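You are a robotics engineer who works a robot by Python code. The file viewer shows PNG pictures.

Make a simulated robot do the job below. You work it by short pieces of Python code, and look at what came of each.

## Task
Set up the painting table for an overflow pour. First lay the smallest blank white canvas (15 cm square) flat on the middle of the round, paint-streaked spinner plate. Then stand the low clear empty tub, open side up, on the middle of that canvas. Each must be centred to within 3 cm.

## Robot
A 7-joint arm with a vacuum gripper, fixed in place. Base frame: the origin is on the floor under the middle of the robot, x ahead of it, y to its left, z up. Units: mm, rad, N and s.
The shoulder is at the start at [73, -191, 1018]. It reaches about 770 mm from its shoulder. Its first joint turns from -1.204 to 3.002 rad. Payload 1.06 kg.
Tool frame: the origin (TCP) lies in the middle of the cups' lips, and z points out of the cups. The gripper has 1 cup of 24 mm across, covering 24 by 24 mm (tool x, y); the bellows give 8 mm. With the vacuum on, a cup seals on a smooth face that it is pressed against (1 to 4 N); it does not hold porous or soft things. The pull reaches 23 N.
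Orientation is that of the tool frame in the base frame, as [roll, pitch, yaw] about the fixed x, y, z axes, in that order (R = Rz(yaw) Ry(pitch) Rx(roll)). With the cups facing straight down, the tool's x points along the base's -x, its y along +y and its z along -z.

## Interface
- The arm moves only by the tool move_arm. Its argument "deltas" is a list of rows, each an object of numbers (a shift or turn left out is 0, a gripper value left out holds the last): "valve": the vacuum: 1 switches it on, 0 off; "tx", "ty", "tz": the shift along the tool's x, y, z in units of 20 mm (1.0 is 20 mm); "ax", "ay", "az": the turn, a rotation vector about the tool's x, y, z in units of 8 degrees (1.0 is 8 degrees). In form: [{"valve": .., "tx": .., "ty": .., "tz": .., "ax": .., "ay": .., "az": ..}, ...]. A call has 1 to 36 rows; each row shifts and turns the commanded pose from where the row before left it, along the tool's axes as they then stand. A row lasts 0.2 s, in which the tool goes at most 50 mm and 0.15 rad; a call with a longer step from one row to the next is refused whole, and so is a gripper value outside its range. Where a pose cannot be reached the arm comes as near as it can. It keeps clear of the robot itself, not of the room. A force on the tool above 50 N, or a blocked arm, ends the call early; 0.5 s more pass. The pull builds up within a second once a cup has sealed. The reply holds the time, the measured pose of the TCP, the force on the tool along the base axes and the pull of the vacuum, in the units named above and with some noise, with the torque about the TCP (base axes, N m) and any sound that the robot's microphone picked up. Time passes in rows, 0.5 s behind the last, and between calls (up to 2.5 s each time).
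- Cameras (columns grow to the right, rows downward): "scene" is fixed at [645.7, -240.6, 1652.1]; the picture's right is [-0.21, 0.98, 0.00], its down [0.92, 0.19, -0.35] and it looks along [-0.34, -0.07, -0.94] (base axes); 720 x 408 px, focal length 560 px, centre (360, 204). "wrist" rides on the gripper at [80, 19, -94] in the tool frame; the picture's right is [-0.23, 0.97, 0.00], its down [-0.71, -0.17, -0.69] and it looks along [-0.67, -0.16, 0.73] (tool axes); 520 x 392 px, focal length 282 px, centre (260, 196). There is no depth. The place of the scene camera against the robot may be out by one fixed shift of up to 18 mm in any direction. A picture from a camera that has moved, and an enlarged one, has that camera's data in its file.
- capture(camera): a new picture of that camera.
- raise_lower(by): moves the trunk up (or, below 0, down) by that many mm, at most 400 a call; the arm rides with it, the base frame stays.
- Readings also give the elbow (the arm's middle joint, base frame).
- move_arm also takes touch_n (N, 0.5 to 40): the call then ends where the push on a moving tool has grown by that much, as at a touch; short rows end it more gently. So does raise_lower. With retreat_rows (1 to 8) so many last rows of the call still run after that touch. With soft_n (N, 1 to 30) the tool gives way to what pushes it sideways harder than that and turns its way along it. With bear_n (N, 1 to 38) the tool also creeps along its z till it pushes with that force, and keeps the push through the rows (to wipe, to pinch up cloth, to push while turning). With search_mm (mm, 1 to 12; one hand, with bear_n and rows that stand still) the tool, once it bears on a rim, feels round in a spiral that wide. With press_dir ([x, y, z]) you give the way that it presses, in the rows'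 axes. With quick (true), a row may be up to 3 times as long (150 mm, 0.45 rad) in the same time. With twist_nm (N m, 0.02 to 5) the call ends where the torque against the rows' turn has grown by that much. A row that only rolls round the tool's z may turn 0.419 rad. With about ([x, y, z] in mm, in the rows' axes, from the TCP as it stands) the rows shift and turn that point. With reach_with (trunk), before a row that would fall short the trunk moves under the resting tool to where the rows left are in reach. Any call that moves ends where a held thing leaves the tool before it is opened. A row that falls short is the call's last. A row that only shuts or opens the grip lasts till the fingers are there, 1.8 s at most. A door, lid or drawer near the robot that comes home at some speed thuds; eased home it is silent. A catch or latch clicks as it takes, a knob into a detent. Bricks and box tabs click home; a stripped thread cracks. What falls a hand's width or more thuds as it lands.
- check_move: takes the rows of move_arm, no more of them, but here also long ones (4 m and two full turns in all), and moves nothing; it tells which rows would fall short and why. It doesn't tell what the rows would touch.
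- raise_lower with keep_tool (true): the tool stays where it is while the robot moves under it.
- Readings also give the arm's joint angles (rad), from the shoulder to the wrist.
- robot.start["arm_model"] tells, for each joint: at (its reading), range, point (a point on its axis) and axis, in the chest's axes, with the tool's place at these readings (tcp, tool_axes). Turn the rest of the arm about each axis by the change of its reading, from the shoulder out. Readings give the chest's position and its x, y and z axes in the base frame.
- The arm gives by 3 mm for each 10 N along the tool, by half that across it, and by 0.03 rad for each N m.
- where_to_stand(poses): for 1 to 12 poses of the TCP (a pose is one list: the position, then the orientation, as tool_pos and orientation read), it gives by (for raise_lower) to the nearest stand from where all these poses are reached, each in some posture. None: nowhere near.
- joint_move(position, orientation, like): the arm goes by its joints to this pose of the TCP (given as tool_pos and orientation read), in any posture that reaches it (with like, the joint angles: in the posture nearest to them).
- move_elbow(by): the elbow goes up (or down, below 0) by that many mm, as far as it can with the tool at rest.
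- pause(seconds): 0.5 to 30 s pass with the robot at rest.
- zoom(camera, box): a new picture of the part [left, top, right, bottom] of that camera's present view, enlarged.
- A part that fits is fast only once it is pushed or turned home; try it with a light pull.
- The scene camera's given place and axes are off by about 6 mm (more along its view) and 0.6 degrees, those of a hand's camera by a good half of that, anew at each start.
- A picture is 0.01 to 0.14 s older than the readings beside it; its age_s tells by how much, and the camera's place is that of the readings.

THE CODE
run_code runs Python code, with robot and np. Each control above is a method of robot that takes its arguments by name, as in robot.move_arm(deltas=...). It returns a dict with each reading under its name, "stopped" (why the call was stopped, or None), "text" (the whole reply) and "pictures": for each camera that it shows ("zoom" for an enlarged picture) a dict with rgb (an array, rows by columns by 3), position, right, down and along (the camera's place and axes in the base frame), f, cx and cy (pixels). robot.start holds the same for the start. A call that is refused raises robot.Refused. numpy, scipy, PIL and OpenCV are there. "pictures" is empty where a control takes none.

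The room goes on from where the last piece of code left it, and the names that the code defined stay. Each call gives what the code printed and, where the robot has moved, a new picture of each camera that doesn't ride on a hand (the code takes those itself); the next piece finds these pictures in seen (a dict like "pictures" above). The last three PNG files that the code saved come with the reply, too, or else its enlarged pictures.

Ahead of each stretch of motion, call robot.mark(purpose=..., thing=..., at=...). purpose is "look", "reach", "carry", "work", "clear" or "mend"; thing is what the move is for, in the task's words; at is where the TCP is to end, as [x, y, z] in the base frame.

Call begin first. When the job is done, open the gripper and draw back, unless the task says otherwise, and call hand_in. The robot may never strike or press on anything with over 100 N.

Request:
begin()

```text
The code runs in /workdir/runs/start0.
time_s: 0.0
tool_pos: [322.5, -235.9, 1076.2]
orientation: [-3.141, 0.0, 3.14]
wrist_force: [0.5, 0.4, -0.3]
wrist_torque: [-0.01, -0.03, -0.01]
pull: 0.0
joint angles: [0.471, 2.232, 0.531, 1.909, -0.813, 1.669, -2.55]
elbow: [115.6, -419.8, 1212.6]
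trunk travel left (down, up): [-312.0, 181.0]
chest position: [55.4, -0.3, 1028.4]
chest axes: [[0.846, 0.0002, -0.5332], [-0.0002, 1.0, 0.0], [0.5332, 0.0001, 0.846]]
at 0 s; pictures: scene
```

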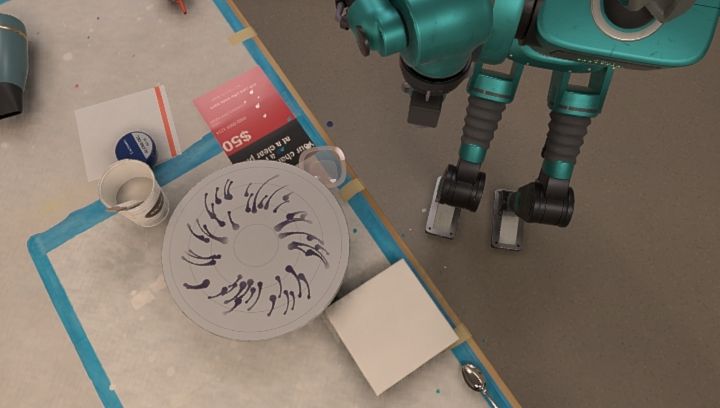

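```python
print(robot.start.keys())
for k,v in robot.start.items():
    if k!='pictures': print(k, v)
from PIL import Image
def save(p,name,s=1):
    im=Image.fromarray(p['rgb'].astype(np.uint8))
    if s!=1: im=im.resize((int(im.width*s),int(im.height*s)),Image.LANCZOS)
    im.save(name)
S0=robot.capture(camera='scene')['pictures']['scene']
print({k:v for k,v in S0.items() if k!='rgb'})
W0=robot.capture(camera='wrist')['pictures']['wrist']
print({k:v for k,v in W0.items() if k!='rgb'})
save(S0,'s0.png',2); save(W0,'w0.png',2)
Z=robot.zoom(camera='scene',box=[270,125,390,205])['pictures']['zoom']
print({k:v for k,v in Z.items() if k!='rgb'},Z['rgb'].shape)
save(Z,'z0.png')
```

```text
dict_keys(['stopped', 'text', 'time_s', 'tool_pos', 'orientation', 'wrist_force', 'wrist_torque', 'pull', 'joint angles', 'elbow', 'trunk travel left (down, up)', 'chest position', 'chest axes', 'pictures', 'arm_model'])
stopped None
text time_s: 0.0
tool_pos: [322.5, -235.9, 1076.2]
orientation: [-3.141, 0.0, 3.14]
wrist_force: [0.5, 0.4, -0.3]
wrist_torque: [-0.01, -0.03, -0.01]
pull: 0.0
joint angles: [0.471, 2.232, 0.531, 1.909, -0.813, 1.669, -2.55]
elbow: [115.6, -419.8, 1212.6]
trunk travel left (down, up): [-312.0, 181.0]
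chest position: [55.4, -0.3, 1028.4]
chest axes: [[0.846, 0.0002, -0.5332], [-0.0002, 1.0, 0.0], [0.5332, 0.0001, 0.846]]
time_s 0.0
tool_pos [322.5, -235.9, 1076.2]
orientation [-3.141, 0.0, 3.14]
wrist_force [0.5, 0.4, -0.3]
wrist_torque [-0.01, -0.03, -0.01]
pull 0.0
joint angles [0.471, 2.232, 0.531, 1.909, -0.813, 1.669, -2.55]
elbow [115.6, -419.8, 1212.6]
trunk travel left (down, up) [-312.0, 181.0]
chest position [55.4, -0.3, 1028.4]
chest axes [[0.846, 0.0002, -0.5332], [-0.0002, 1.0, 0.0], [0.5332, 0.0001, 0.846]]
arm_model {'at': [0.47159, 2.23297, 0.53093, 1.90974, -0.8135, 1.66836, -2.54923], 'range': [[-1.15192, 2.96706], [-0.40143, 2.56563], [-2.56563, 2.56563], [0.03491, 2.51327], [-2.86234, 2.86234], [-2.00713, 2.00713], [-3.00197, 3.00197]], 'point': [[20.0, -124.4, 0.0], [20.0, -191.4, 0.0], [-5.3, -262.8, 49.6], [-47.4, -420.3, 186.7], [8.2, -389.2, 255.2], [102.5, -234.7, 336.5], [131.8, -234.7, 290.0]], 'axis': [[0.0, -1.0, 0.0], [-0.8908, 0.0, -0.4543], [-0.2793, -0.7886, 0.5478], [-0.76, 0.5302, 0.3757], [0.6463, 0.5559, 0.5228], [-0.4725, 0.8295, -0.2979], [0.5334, 0.0001, -0.8459]], 'slides': [False, False, False, False, False, False, False], 'tcp': [200.1, -234.7, 181.7], 'tool_axes': [[-0.8459, -0.0002, -0.5334], [-0.0002, 1.0, -0.0001], [0.5334, 0.0001, -0.8459]]}
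{'position': array([ 645.7, -240.6, 1652.1]), 'right': array([-0.2066,  0.9784,  0.    ]), 'down': array([ 0.9174,  0.1937, -0.3476]), 'along': array([-0.3401, -0.0718, -0.9376]), 'f': 560.5, 'cx': 360.0, 'cy': 204.0, 'age_s': 0.075}
{'position': array([ 242.2, -215.3, 1168.6]), 'right': array([0.2349, 0.972 , 0.001 ]), 'down': array([ 0.7075, -0.1718,  0.6855]), 'along': array([ 0.6665, -0.1603, -0.7281]), 'f': 281.8, 'cx': 260.0, 'cy': 196.0, 'age_s': 0.025}
{'position': array([ 645.7, -240.6, 1652.1]), 'right': array([-0.2066,  0.9784,  0.    ]), 'down': array([ 0.9174,  0.1937, -0.3476]), 'along': array([-0.3401, -0.0718, -0.9376]), 'f': 2858.5, 'cx': 513.0, 'cy': 402.9, 'age_s': 0.075} (408, 720, 3)
at 0 s; pictures: s0.png, w0.png, z0.png
```

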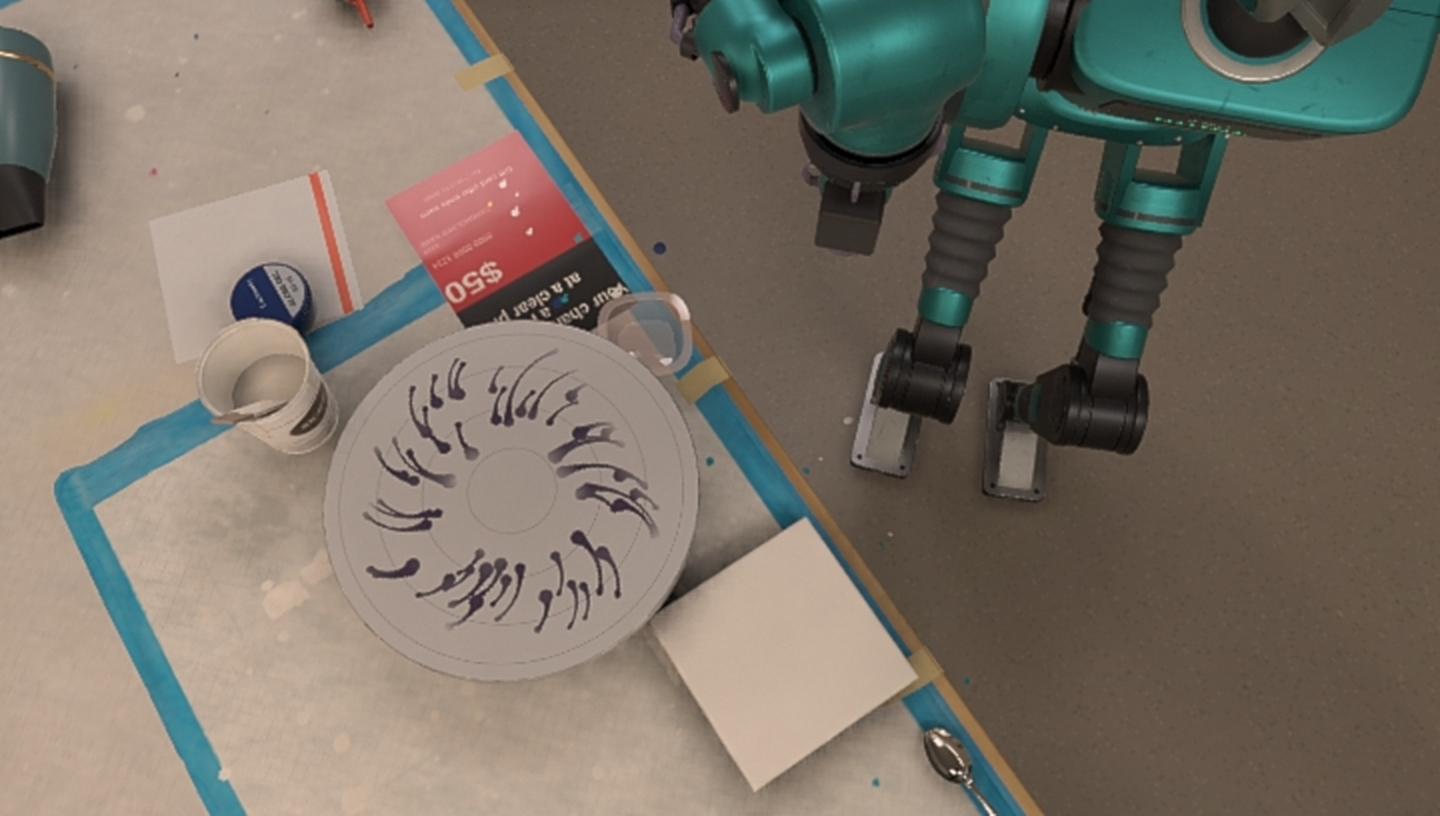

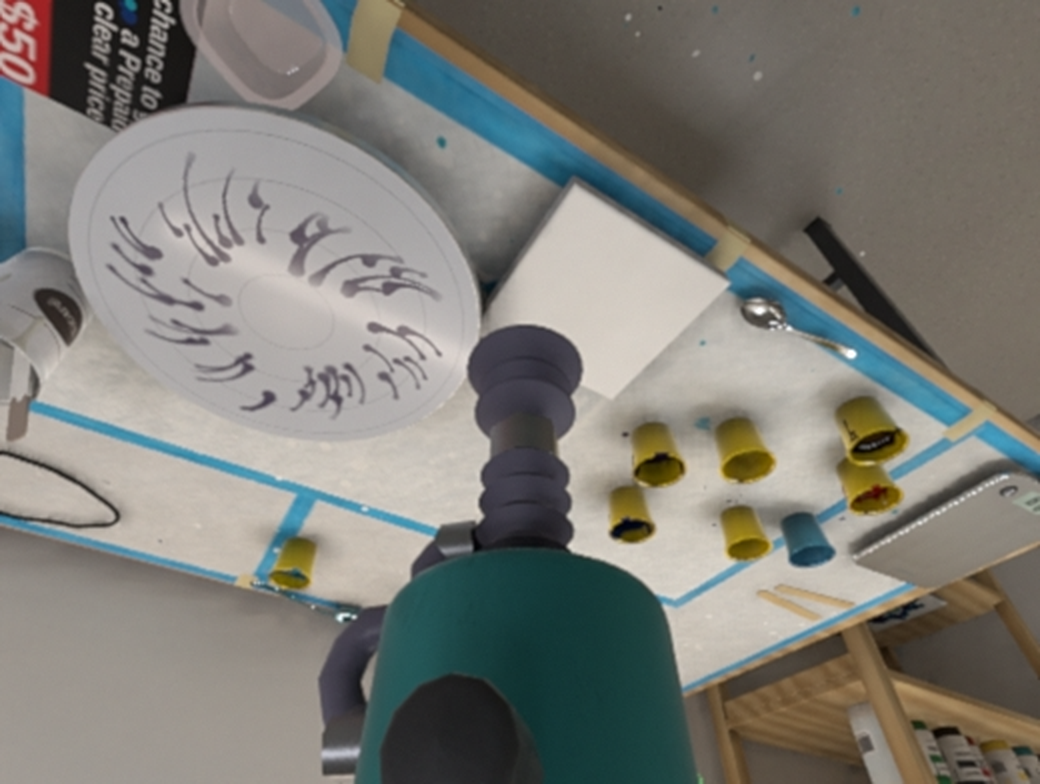

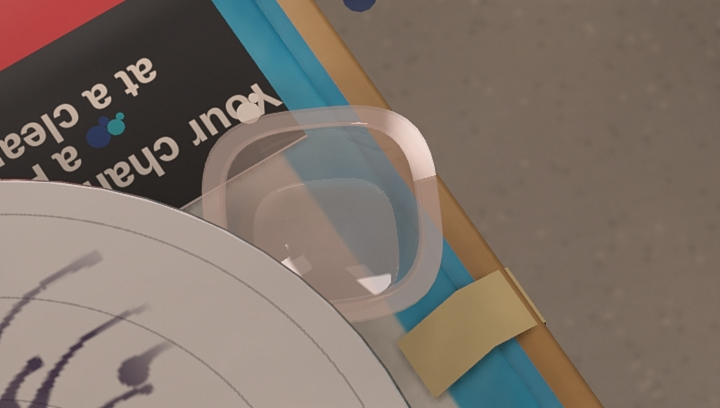

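```python
ZW_t=robot.zoom(camera='wrist',box=[70,0,200,80])['pictures']['zoom']
ZW_c=robot.zoom(camera='wrist',box=[220,70,400,210])['pictures']['zoom']
ZS_c=robot.zoom(camera='scene',box=[280,250,520,405])['pictures']['zoom']
ZS_t=Z
save(ZW_t,'a.png',2);save(ZW_c,'b.png',2);save(ZS_c,'c.png',2)
for p in (ZW_t,ZW_c,ZS_c): print({k:v for k,v in p.items() if k!='rgb'},p['rgb'].shape)
```

```text
{'position': array([ 242.2, -215.3, 1168.6]), 'right': array([0.2349, 0.972 , 0.001 ]), 'down': array([ 0.7075, -0.1718,  0.6855]), 'along': array([ 0.6665, -0.1603, -0.7281]), 'f': 1127.3, 'cx': 760.0, 'cy': 784.0, 'age_s': 0.025} (392, 520, 3)
{'position': array([ 242.2, -215.3, 1168.6]), 'right': array([0.2349, 0.972 , 0.001 ]), 'down': array([ 0.7075, -0.1718,  0.6855]), 'along': array([ 0.6665, -0.1603, -0.7281]), 'f': 789.1, 'cx': 120.0, 'cy': 352.8, 'age_s': 0.025} (392, 520, 3)
{'position': array([ 645.7, -240.6, 1652.1]), 'right': array([-0.2066,  0.9784,  0.    ]), 'down': array([ 0.9174,  0.1937, -0.3476]), 'along': array([-0.3401, -0.0718, -0.9376]), 'f': 1475.3, 'cx': 254.7, 'cy': -121.1, 'age_s': 0.075} (408, 720, 3)
at 0 s; pictures: a.png, b.png, c.png
```

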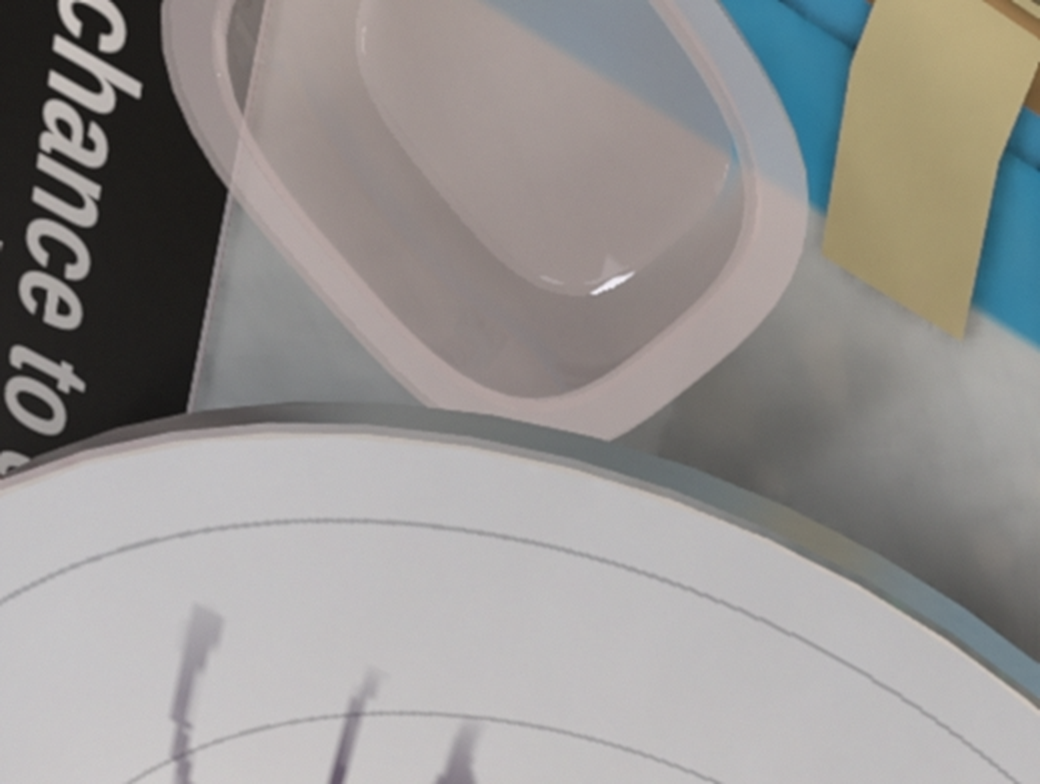

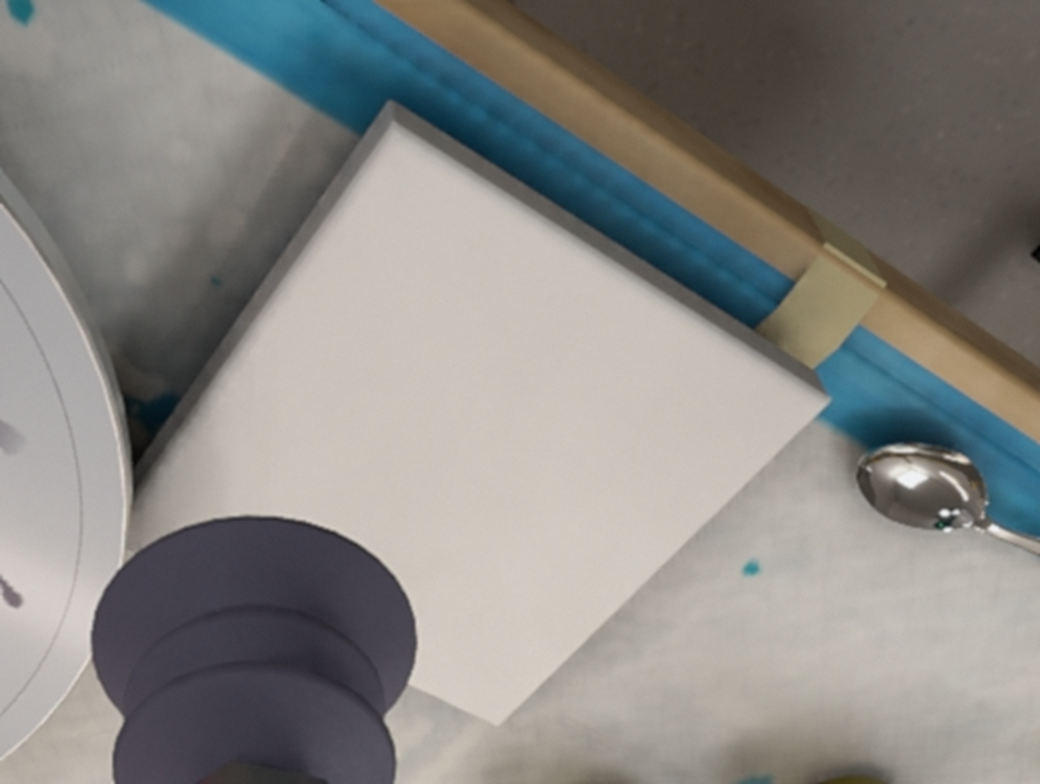

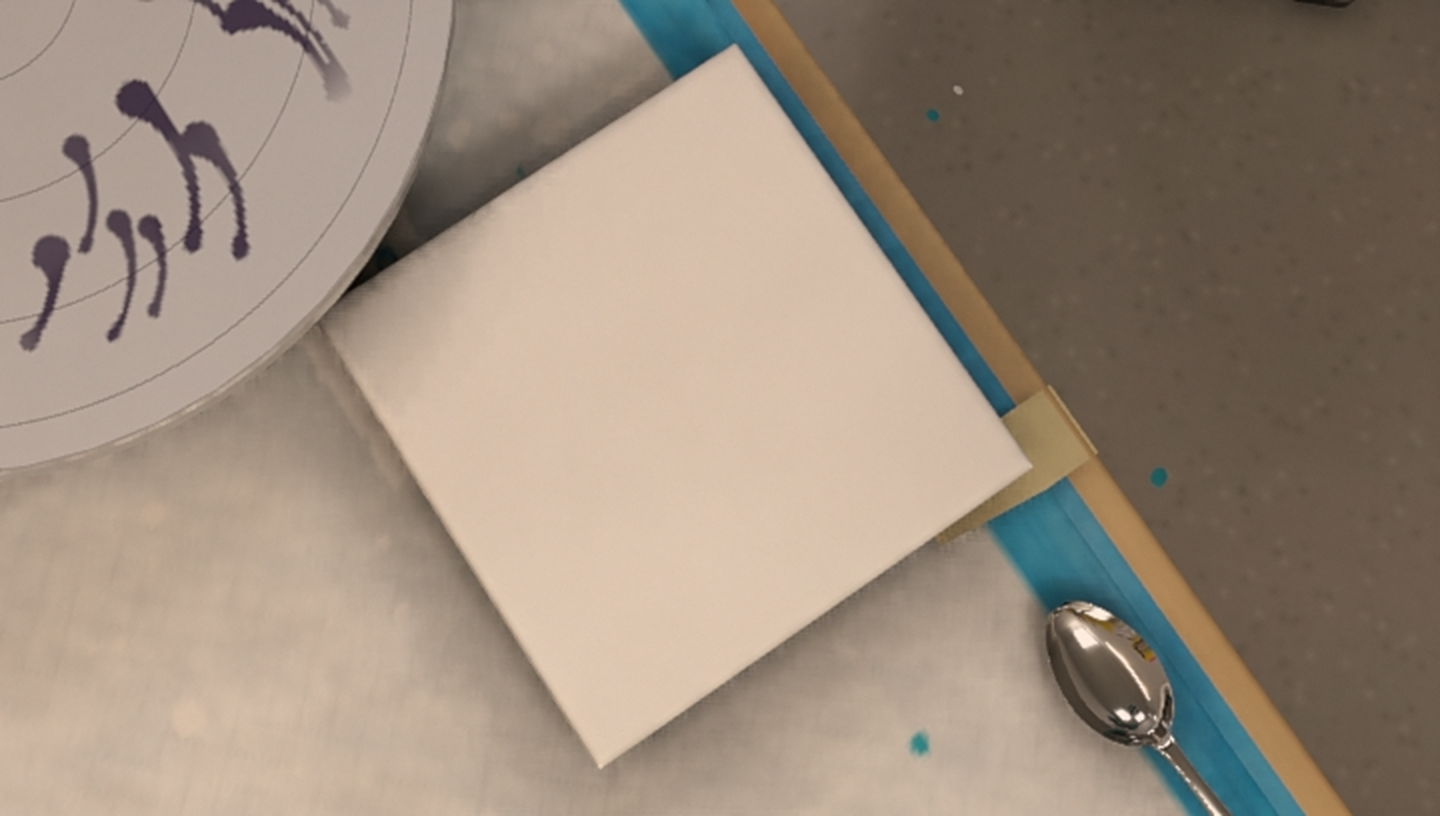

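```python
def ray(p,u,v):
    d=p['along']+p['right']*(u-p['cx'])/p['f']+p['down']*(v-p['cy'])/p['f']
    return np.array(p['position'],float),d/np.linalg.norm(d)
def tri(*rs):
    A=np.zeros((3,3));b=np.zeros(3)
    for o,d in rs:
        M=np.eye(3)-np.outer(d,d);A+=M;b+=M@o
    x=np.linalg.solve(A,b)
    return x,[float(np.linalg.norm(np.cross(x-o,d))) for o,d in rs]
def onz(p,u,v,z):
    o,d=ray(p,u,v);return o+d*(z-o[2])/d[2]
def proj(p,x):
    q=np.array(x,float)-p['position'];w=q@p['along']
    return np.stack([p['cx']+p['f']*(q@p['right'])/w,p['cy']+p['f']*(q@p['down'])/w],-1)
np.set_printoptions(precision=1,suppress=True)
pairs={'c1':((736,44),(394,121)),'c2':((1033,466),(830,400)),'c3':((602,768),(499,725)),'spot':((920,744),(751,568)),'tapeA':((1051,387),(827,245)),'tapeB':((1096,453),(885,285)), 'spot2':((521,173),(215,281))}
P={}
for k,(a,b) in pairs.items():
    x,e=tri(ray(ZS_c,a[0]/2,a[1]/2),ray(ZW_c,b[0]/2,b[1]/2));P[k]=x;print(k,x,e)
print(np.linalg.norm(P['c1']-P['c2']),np.linalg.norm(P['c3']-P['c2']))
print('plate',tri(ray(S0,256,245),ray(W0,143,156)))
ZW_p=robot.zoom(camera='wrist',box=[20,40,260,225])['pictures']['zoom']
ZS_p=robot.zoom(camera='scene',box=[150,150,360,350])['pictures']['zoom']
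save(ZW_p,'a.png',2);save(ZS_p,'b.png',2);save(ZS_t,'c.png',2)
```

```text
c1 [ 408.1 -218.5  787.3] [2.4482144915635304, 2.4482144915635087]
c2 [ 513.3 -113.5  790.8] [1.9588499867659162, 1.9588499867658797]
c3 [ 619.2 -218.4  788.5] [1.5778855739102697, 1.5778855739103093]
spot [ 593.  -129.8  762.8] [1.805386042288585, 1.8053860422886217]
tapeA [ 484.2 -106.6  758.6] [2.3309554747282846, 2.3309554747283188]
tapeB [500.6 -90.6 758.9] [2.492151283555928, 2.4921512835559927]
spot2 [ 454.2 -275.5  758.7] [2.011262923924667, 2.0112629239247246]
148.64036388504238 149.0550065811231
plate (array([ 442.4, -447.3,  815.3]), [1.1684628248150006, 1.1684628248151694])
at 0 s; pictures: a.png, b.png, c.png
```

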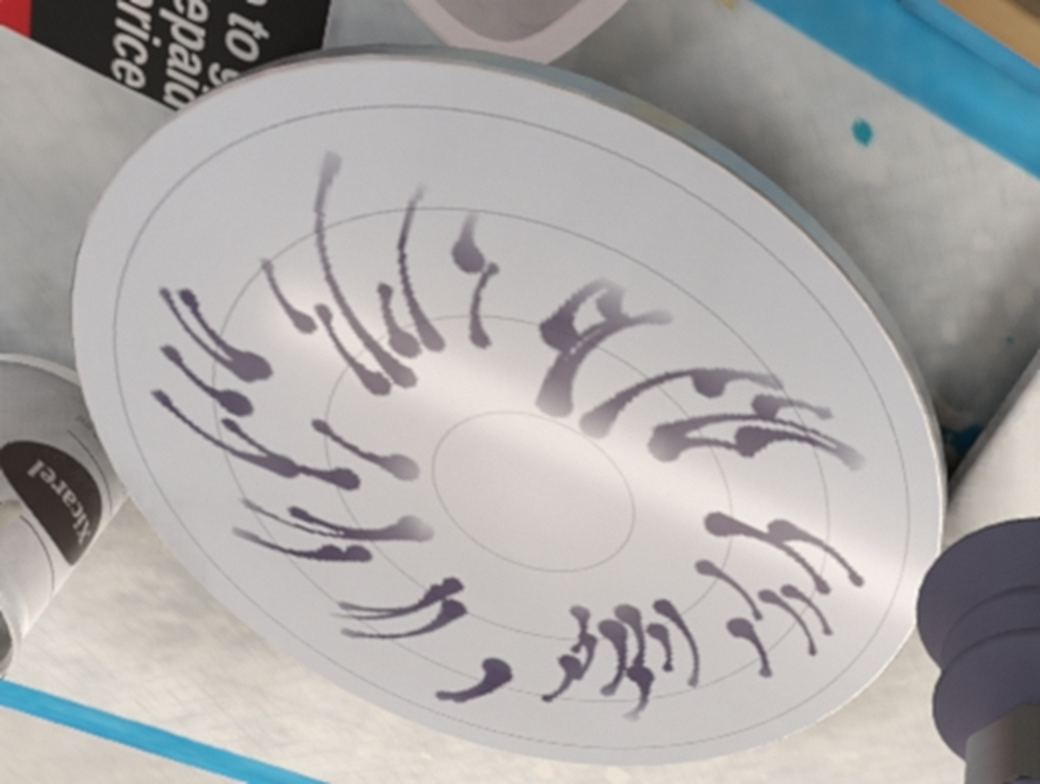

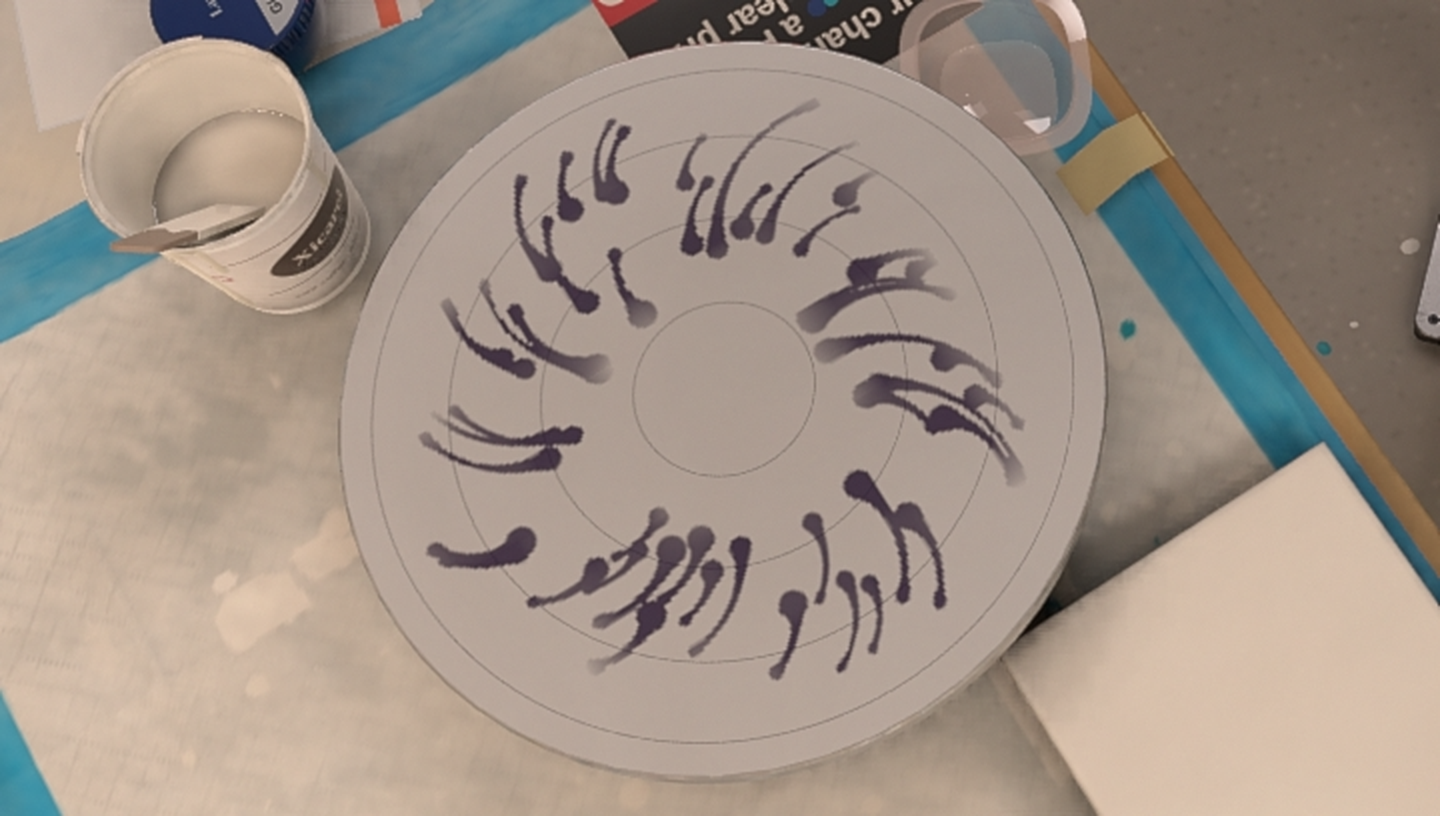

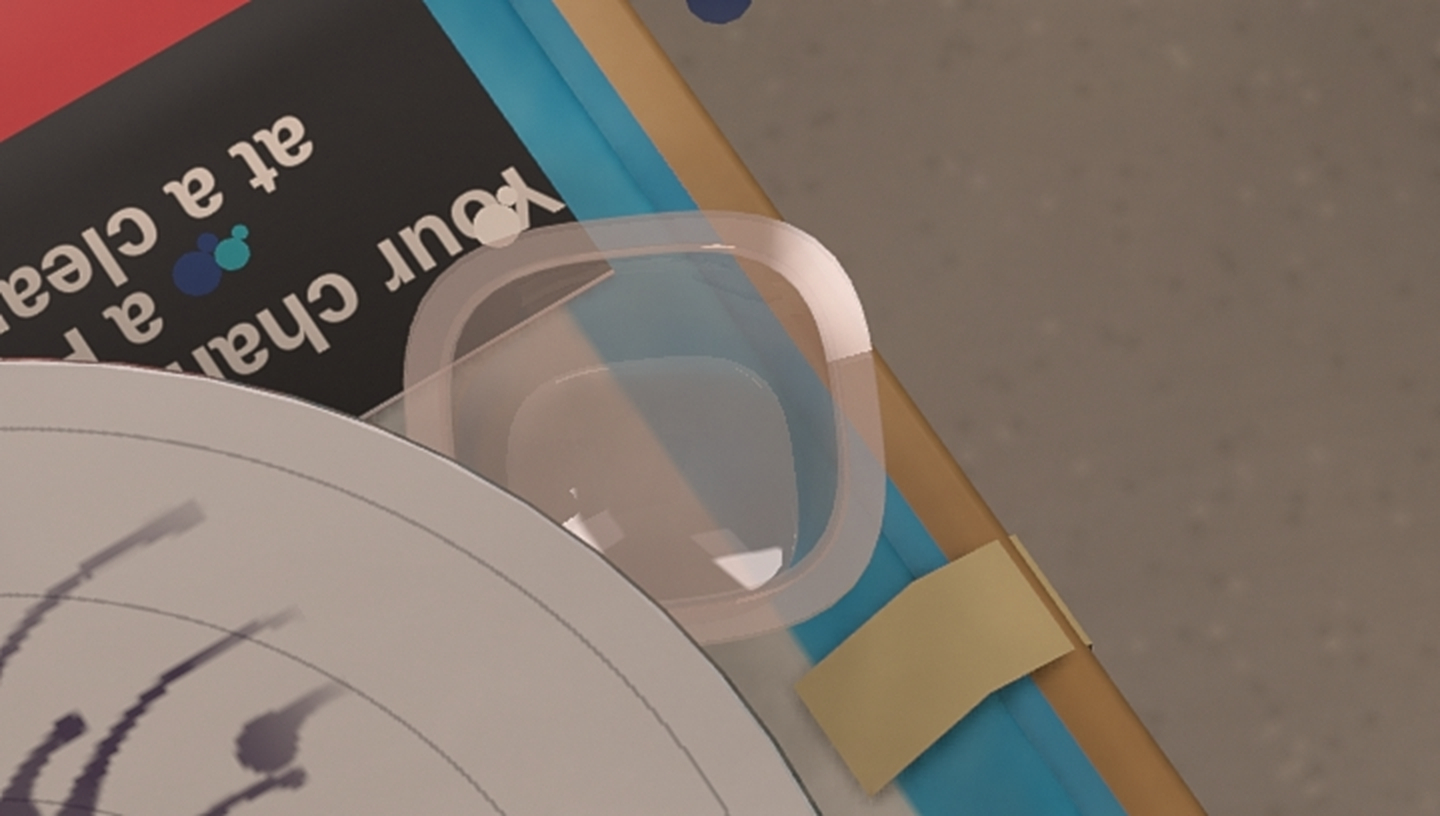

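```python
pp=[((858,484),(716,523)),((812,521),(706,568)),((792,603),(740,628)),((940,603),(857,580)),((522,541),(497,672)),((691,246),(378,385)),((802,250),(481,341)),((570,209),(239,403)),((614,256),(319,426)),((533,603),(547,698)),((776,674),(765,671)),((520,180),(159,397))]
X=[]
for a,b in pp:
    x,e=tri(ray(ZS_p,a[0]/2,a[1]/2),ray(ZW_p,b[0]/2,b[1]/2));X.append(x);print(x,round(e[0],1))
zp=np.mean(X,0)[2];print(zp)
def circ(pts):
    pts=np.array(pts)[:,:2];A=np.c_[2*pts,np.ones(len(pts))];s=np.linalg.lstsq(A,(pts**2).sum(1),rcond=None)[0]
    r=np.sqrt(s[2]+s[0]**2+s[1]**2);return s[:2],r,np.abs(np.linalg.norm(pts-s[:2],axis=1)-r).max()
es=[(750,42),(340,430),(1105,380),(700,775),(470,152),(1020,155),(440,660),(1000,648)]
ew=[(380,57),(73,300),(940,510),(640,765),(130,500),(700,150),(300,668),(160,125)]
print(circ([onz(ZS_p,u/2,v/2,zp) for u,v in es]));print(circ([onz(ZW_p,u/2,v/2,zp) for u,v in ew]))
c4=P['c1']+P['c3']-P['c2'];print('c4',c4)
# canvas from wrist only
for z in (785,788,791):
    cs=[onz(ZW_c,u/2,v/2,z) for u,v in [(394,121),(830,400),(499,725)]];print(z,cs,np.linalg.norm(cs[0]-cs[1]),np.linalg.norm(cs[2]-cs[1]))
c1=onz(ZW_c,197,60.5,788)
for h in (15,18,20,25,30): print(h,proj(ZW_c,c1-[0,0,h])*2)
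# tape near tub
for a,b in [((797,686),(824,255)),((872,796),(963,340))]:
    print(tri(ray(ZS_t,a[0]/2,a[1]/2),ray(ZW_t,b[0]/2,b[1]/2)))
# tub rim
rs=[(405,380),(415,315),(450,268),(520,235),(600,219),(700,211),(770,217),(830,250),(862,305),(874,370),(884,450),(882,520),(862,580),(820,615),(770,633),(715,643)]
rw=[(163,20),(172,80),(200,140),(232,192),(300,275),(370,350),(425,403),(612,438),(690,380),(760,315),(795,265),(808,210),(795,145),(765,80),(722,5)]
bs=[(507,460),(515,415),(555,380),(620,362),(700,356),(750,370),(782,410),(795,480),(797,540)]
bw=[(358,30),(370,90),(420,165),(480,235),(540,283),(590,295),(640,275),(700,220),(727,170)]
import matplotlib; matplotlib.use('Agg')
```

```text
[ 468.7 -387.6  818.6] 1.2
[ 486.3 -399.9  819.7] 1.8
[ 517.3 -399.3  819.9] 1.7
[ 505.7 -346.8  819.1] 1.4
[ 515.7 -503.   820.7] 1.2
[ 390.5 -474.8  816.5] 1.4
[ 383.6 -431.9  818. ] 1.4
[ 385.6 -525.2  815.9] 1.7
[ 400.1 -503.6  816. ] 0.8
[ 536.5 -493.1  817.7] 1.2
[ 543.  -399.1  818.1] 1.2
[ 377.5 -548.6  816.1] 0.9
818.0309950431765
(array([ 441.7, -446.8]), np.float64(143.8593657530431), np.float64(1.8243314363884622))
(array([ 442.3, -444.7]), np.float64(144.8610262595637), np.float64(1.2533063352924216))
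c4 [ 514.  -323.3  785. ]
785 [array([ 409.1, -216. ,  785. ]), array([ 517.4, -109.9,  785. ]), array([ 622.7, -216.8,  785. ])] 151.55987483823895 150.07447807266914
788 [array([ 407.8, -216. ,  788. ]), array([ 515.3, -110.8,  788. ]), array([ 619.8, -216.8,  788. ])] 150.37457863251765 148.9007986299736
791 [array([ 406.5, -216. ,  791. ]), array([ 513.1, -111.6,  791. ]), array([ 616.8, -216.8,  791. ])] 149.1892824267962 147.72711918727805
15 [389.8  96.3]
18 [389.   91.5]
20 [388.4  88.4]
25 [387.1  80.6]
30 [385.7  72.9]
(array([ 308.2, -349.5,  755.4]), [2.1556314304586435, 2.1556314304584725])
(array([ 325.2, -332.5,  756.1]), [2.3526336492077706, 2.352633649207823])
Traceback (most recent call last):
  File "code4", line 26, in <module>
    import matplotlib; matplotlib.use('Agg')
    ^^^^^^^^^^^^^^^^^
ModuleNotFoundError: No module named 'matplotlib'
at 0 s; pictures: none, as the robot has not moved
```

```python
from scipy.optimize import least_squares
def se_res(pts,c):
    x,y,a,b,th,n=c
    q=(pts[:,:2]-[x,y])@np.array([[np.cos(th),-np.sin(th)],[np.sin(th),np.cos(th)]])
    r=np.linalg.norm(q,axis=1);s=(np.abs(q[:,0]/a)**n+np.abs(q[:,1]/b)**n)**(1/n)
    return r-r/s
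off=np.array([0,4.0,0])
def fit(s,w,z0,a0):
    def f(c):
        pts=np.array([onz(ZS_t,u/2,v/2,c[0])+off for u,v in s]+[onz(ZW_t,u/2,v/2,c[0]) for u,v in w])
        return se_res(pts,c[1:])
    r=least_squares(f,[z0,285,-380,a0,a0,0.1,3.5]);return r.x,np.abs(r.fun).max()
np.set_printoptions(precision=2,suppress=True)
rim,e=fit(rs,rw,795,38);print(rim,e)
bot,e=fit(bs,bw,760,25);print(bot,e)
def se_pts(c,N=200):
    z,x,y,a,b,th,n=c;t=np.linspace(0,2*np.pi,N)
    q=np.c_[a*np.sign(np.cos(t))*np.abs(np.cos(t))**(2/n),b*np.sign(np.sin(t))*np.abs(np.sin(t))**(2/n)]
    q=q@np.array([[np.cos(th),np.sin(th)],[-np.sin(th),np.cos(th)]])+[x,y];return np.c_[q,np.full(N,z)]
PC=np.array([442.2,-445.3])
print(np.linalg.norm(se_pts(rim)[:,:2]-PC,axis=1).min())
a=robot.zoom(camera='wrist',box=[260,75,380,165])['pictures']['zoom']
b=robot.zoom(camera='scene',box=[290,290,410,360])['pictures']['zoom']
c=robot.zoom(camera='scene',box=[310,0,520,140])['pictures']['zoom']
save(a,'a.png',2);save(b,'b.png',2);save(c,'c.png',2)
```

```text
[ 782.45  278.23 -379.     39.44   39.44    0.33    3.26] 0.6058726700394317
[ 756.49  278.29 -379.19   25.12   24.35    0.35    3.08] 0.40494179225461835
131.85156001084235
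at 0 s; pictures: a.png, b.png, c.png
```

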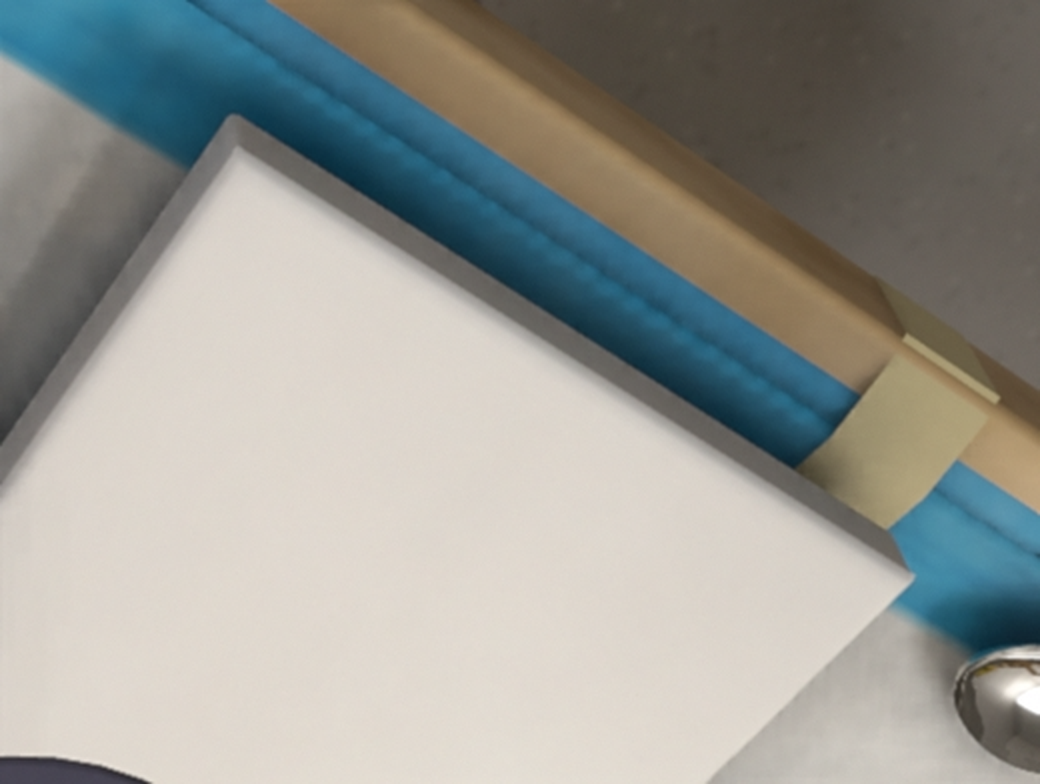

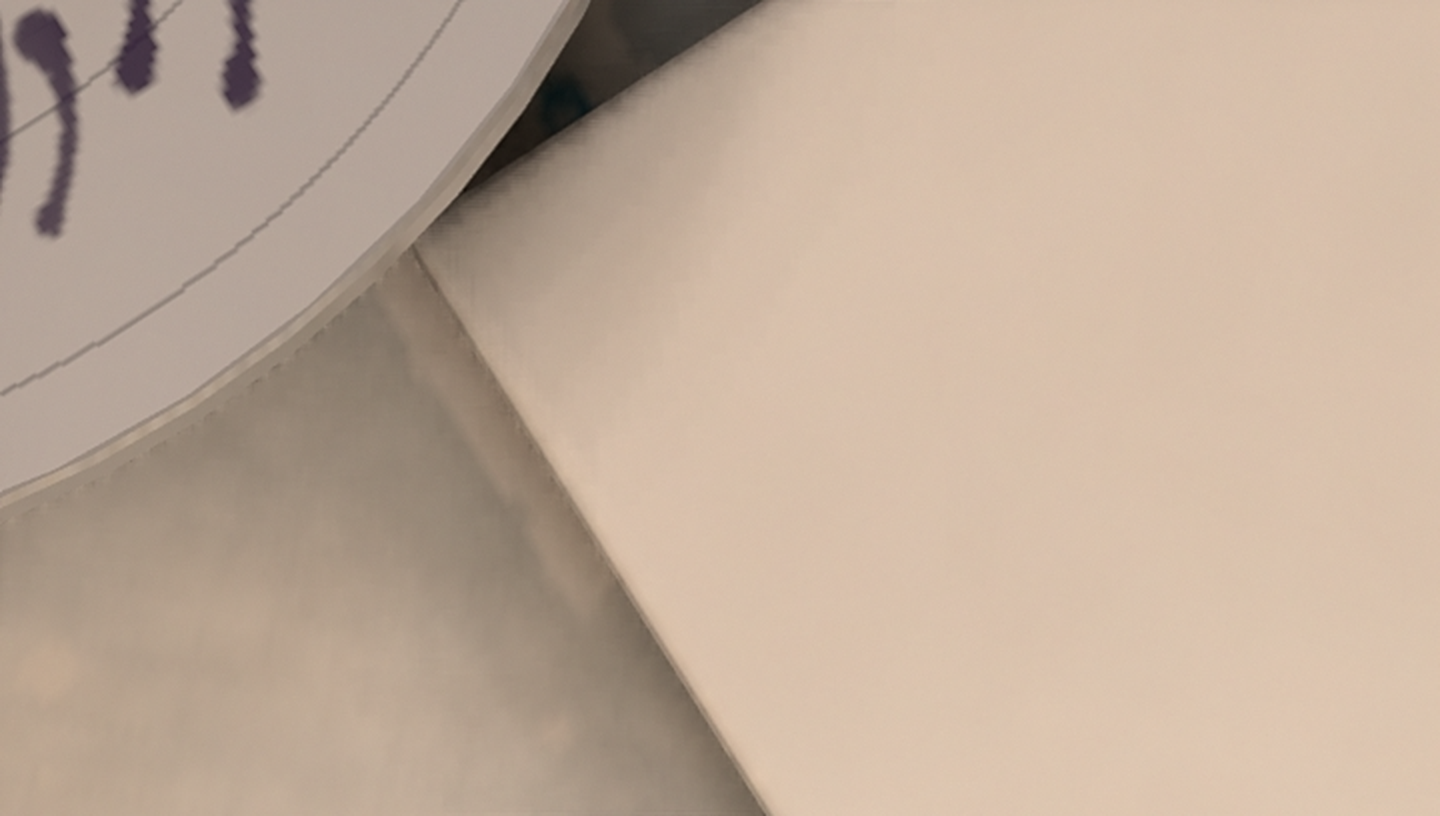

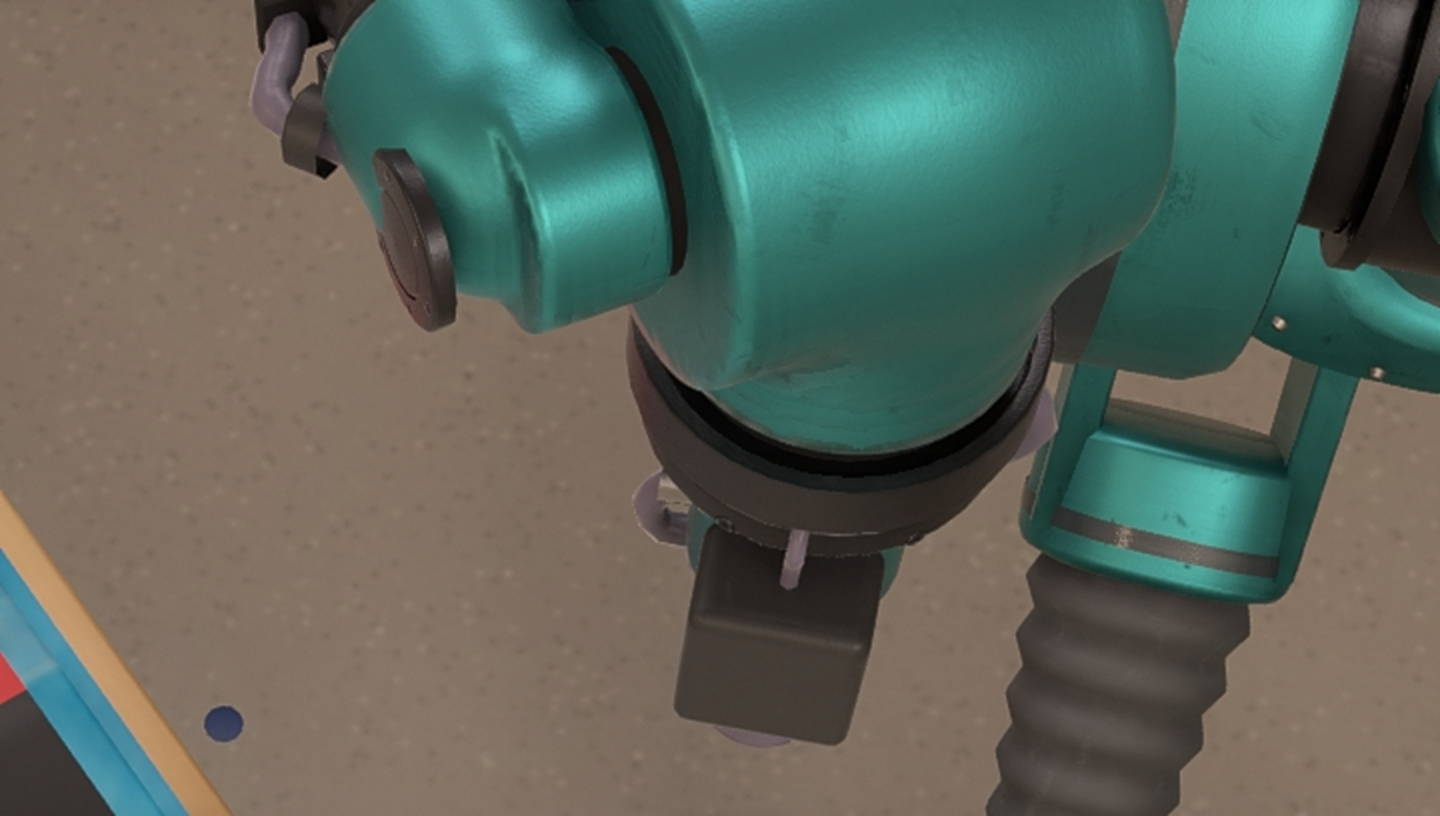

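```python
from scipy.spatial.transform import Rotation as Rot
from scipy.interpolate import CubicSpline
def Rd(psi): return Rot.from_euler('z',psi,degrees=True).as_matrix()@np.diag([-1.,1,-1])
def pose(r): return np.array(r['tool_pos'],float),Rot.from_euler('xyz',r['orientation']).as_matrix()
def rows_from(p0,R0,ps,Rs,valve=None):
    rows=[];p,R=np.array(p0,float),R0
    for q,Q in zip(ps,Rs):
        t=R.T@(np.array(q)-p)/20;a=np.degrees(Rot.from_matrix(R.T@Q).as_rotvec())/8
        d=dict(tx=t[0],ty=t[1],tz=t[2],ax=a[0],ay=a[1],az=a[2]);d={k:round(float(v),4) for k,v in d.items()}
        if valve is not None:d['valve']=valve
        rows.append(d);p,R=np.array(q,float),Q
    return rows
def prof(n,ramp=0.3):
    t=(np.arange(n)+.5)/n;v=np.minimum(1,np.minimum(t,1-t)/ramp);v=np.sin(v*np.pi/2);return np.cumsum(v)/v.sum()
def bez(cp,s):
    from math import comb
    cp=np.array(cp,float);n=len(cp)-1;t=np.linspace(0,1,400)[:,None]
    B=sum(comb(n,i)*t**i*(1-t)**(n-i)*cp[i] for i in range(n+1))
    L=np.r_[0,np.cumsum(np.linalg.norm(np.diff(B,axis=0),axis=1))]
    return np.stack([np.interp(np.array(s)*L[-1],L,B[:,k]) for k in range(3)],1)
def rints(R0,R1,s):
    rv=Rot.from_matrix(R0.T@R1).as_rotvec();return [R0@Rot.from_rotvec(rv*k).as_matrix() for k in s]
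p0,R0=pose(robot.start)
PSI=-100
CV=np.array([514.,-217.5])
s=prof(16,0.25)
ps=bez([p0,[440,-225,1030],[*CV,920],[*CV,812]],s)
rows1=rows_from(p0,R0,ps,rints(R0,Rd(PSI),s),valve=0)
print(ps);print(max(abs(r['az']) for r in rows1))
print(robot.check_move(deltas=rows1)['text'])
o=list(Rot.from_matrix(Rd(PSI)).as_euler('xyz'))
way=[[*CV,783],[520,-200,792],[520,-200,880],[*PC,880],[*PC,845],[*PC,890],[274,-377,890],[274,-377,752],[250,-367,765],[250,-367,890],[*PC,890],[*PC,845],[400,-380,1000]]
print(robot.check_move(deltas=rows1+rows_from(ps[-1],Rd(PSI),way,[Rd(PSI)]*len(way)))['text'])
```

```text
[[ 327.26 -235.46 1074.28]
 [ 340.64 -234.21 1068.41]
 [ 360.13 -232.39 1058.46]
 [ 382.16 -230.31 1045.02]
 [ 403.41 -228.29 1029.49]
 [ 423.27 -226.39 1012.21]
 [ 441.6  -224.62  993.3 ]
 [ 458.24 -223.01  972.87]
 [ 473.04 -221.56  951.06]
 [ 485.83 -220.31  928.01]
 [ 496.46 -219.25  903.87]
 [ 504.74 -218.43  878.82]
 [ 510.4  -217.86  853.57]
 [ 513.18 -217.58  831.8 ]
 [ 513.94 -217.51  817.15]
 [ 514.   -217.5   812.  ]]
0.9515
every row is in reach
every row is in reach
at 0 s; pictures: scene
```

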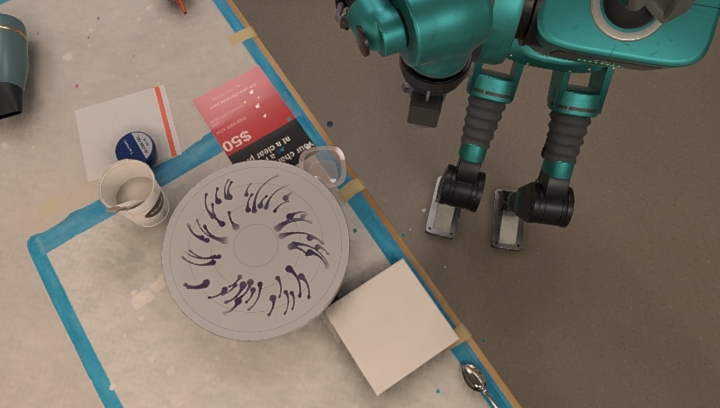

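```python
robot.mark(purpose='reach',thing='smallest blank white canvas',at=[514,-217.5,786])
r=robot.move_arm(deltas=rows1);print(r['text'])
W1=robot.capture(camera='wrist')['pictures']['wrist'];save(W1,'a.png',2)
print({k:v for k,v in W1.items() if k!='rgb'})
```

```text
time_s: 3.7
tool_pos: [513.1, -215.4, 811.1]
orientation: [-3.138, -0.001, 1.395]
wrist_force: [-0.1, -0.7, 0.2]
wrist_torque: [0.01, 0.0, 0.01]
pull: 0.1
joint angles: [-0.585, 2.452, 0.763, 1.424, -1.127, 1.134, -0.895]
elbow: [306.8, -367.6, 1101.1]
joints allow a turn about the tool's z of: [3.84, -2.094]
trunk travel left (down, up): [-312.0, 181.0]
chest position: [55.4, -0.3, 1028.9]
chest axes: [[0.8462, 0.0, -0.5328], [0.0, 1.0, 0.0], [0.5328, 0.0, 0.8462]]
{'position': array([ 547.3, -141.3,  904. ]), 'right': array([ 0.92, -0.4 , -0.01]), 'down': array([-0.29, -0.67,  0.69]), 'along': array([-0.28, -0.63, -0.73]), 'f': 281.8, 'cx': 260.0, 'cy': 196.0, 'age_s': 0.024}
at 4 s; pictures: scene, a.png
```

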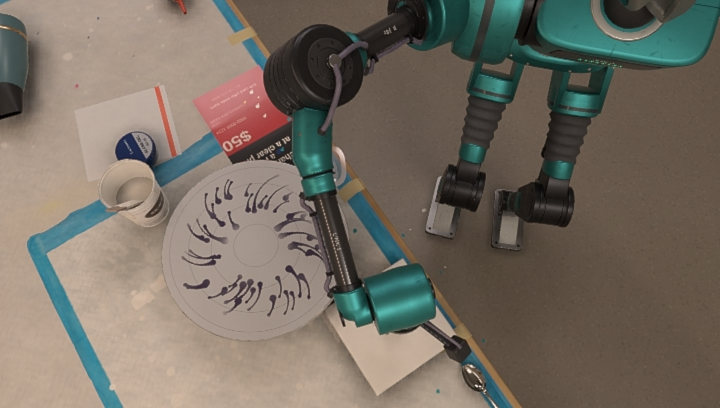

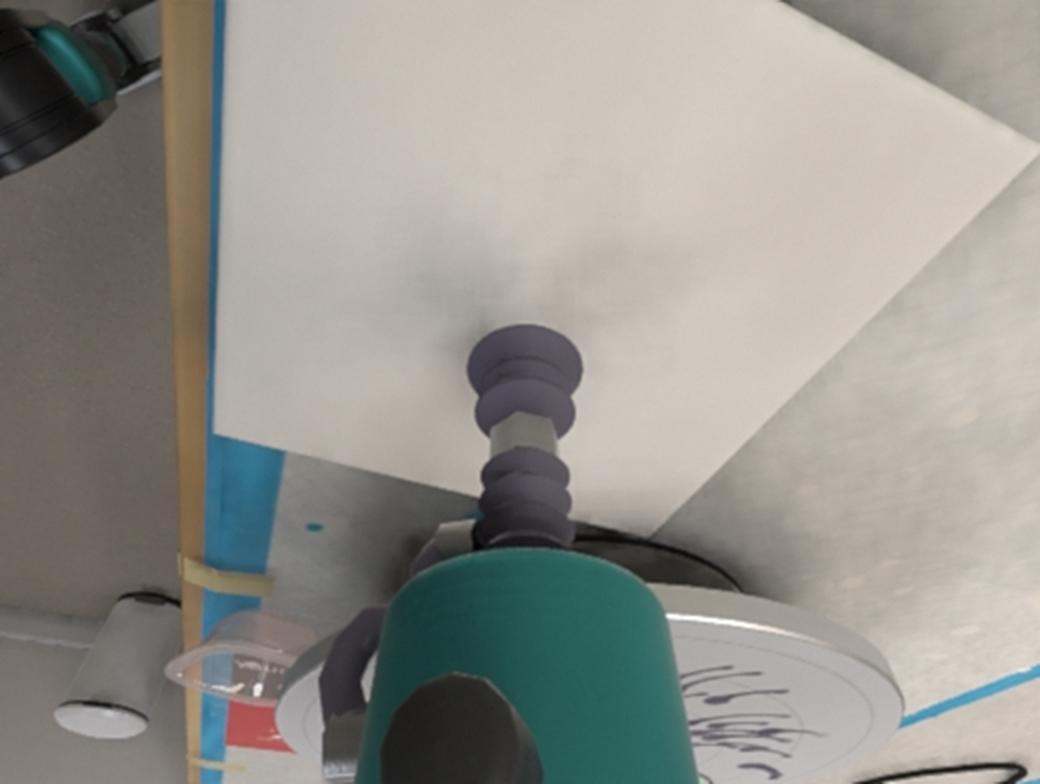

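```python
c1=tri(ray(W1,213/2,433/2),ray(ZW_c,197,60.5));c3=tri(ray(W1,1042/2,153/2),ray(ZW_c,499/2,725/2));print(c1,c3,(c1[0]+c3[0])/2,np.linalg.norm(c1[0]-c3[0])/2**.5)
print(onz(W1,652/2,537/2,786))
a=robot.zoom(camera='wrist',box=[70,270,190,380])['pictures']['zoom']
b=robot.zoom(camera='wrist',box=[280,250,470,392])['pictures']['zoom']
from PIL import ImageDraw
def over(p,name,curves,s=2):
    im=Image.fromarray(p['rgb'].astype(np.uint8));im=im.resize((im.width*s,im.height*s),Image.LANCZOS);d=ImageDraw.Draw(im)
    for c,col in curves:
        for u,v in proj(p,c)*s: d.ellipse([u-1,v-1,u+1,v+1],fill=col)
    im.save(name)
t=np.linspace(0,2*np.pi,300)
def ring(c,r,z):return np.c_[c[0]+r*np.cos(t),c[1]+r*np.sin(t),np.full(len(t),z)]
cur=[(ring(PC,145,818),'red'),(ring(PC,145,806),'blue'),(se_pts(rim,60),'green'),(se_pts(bot,60),'yellow')]
over(a,'a.png',cur);over(b,'b.png',cur);ZW1_t=a
```

```text
(array([ 409.05, -217.91,  787.41]), [2.0974819969797798, 2.097481996979785]) (array([ 620.22, -217.7 ,  791.37]), [2.8428096713295483, 2.8428096713293796]) [ 514.63 -217.81  789.39] 149.34575153945008
[ 517.74 -331.67  786.  ]
at 4 s; pictures: a.png, b.png
```

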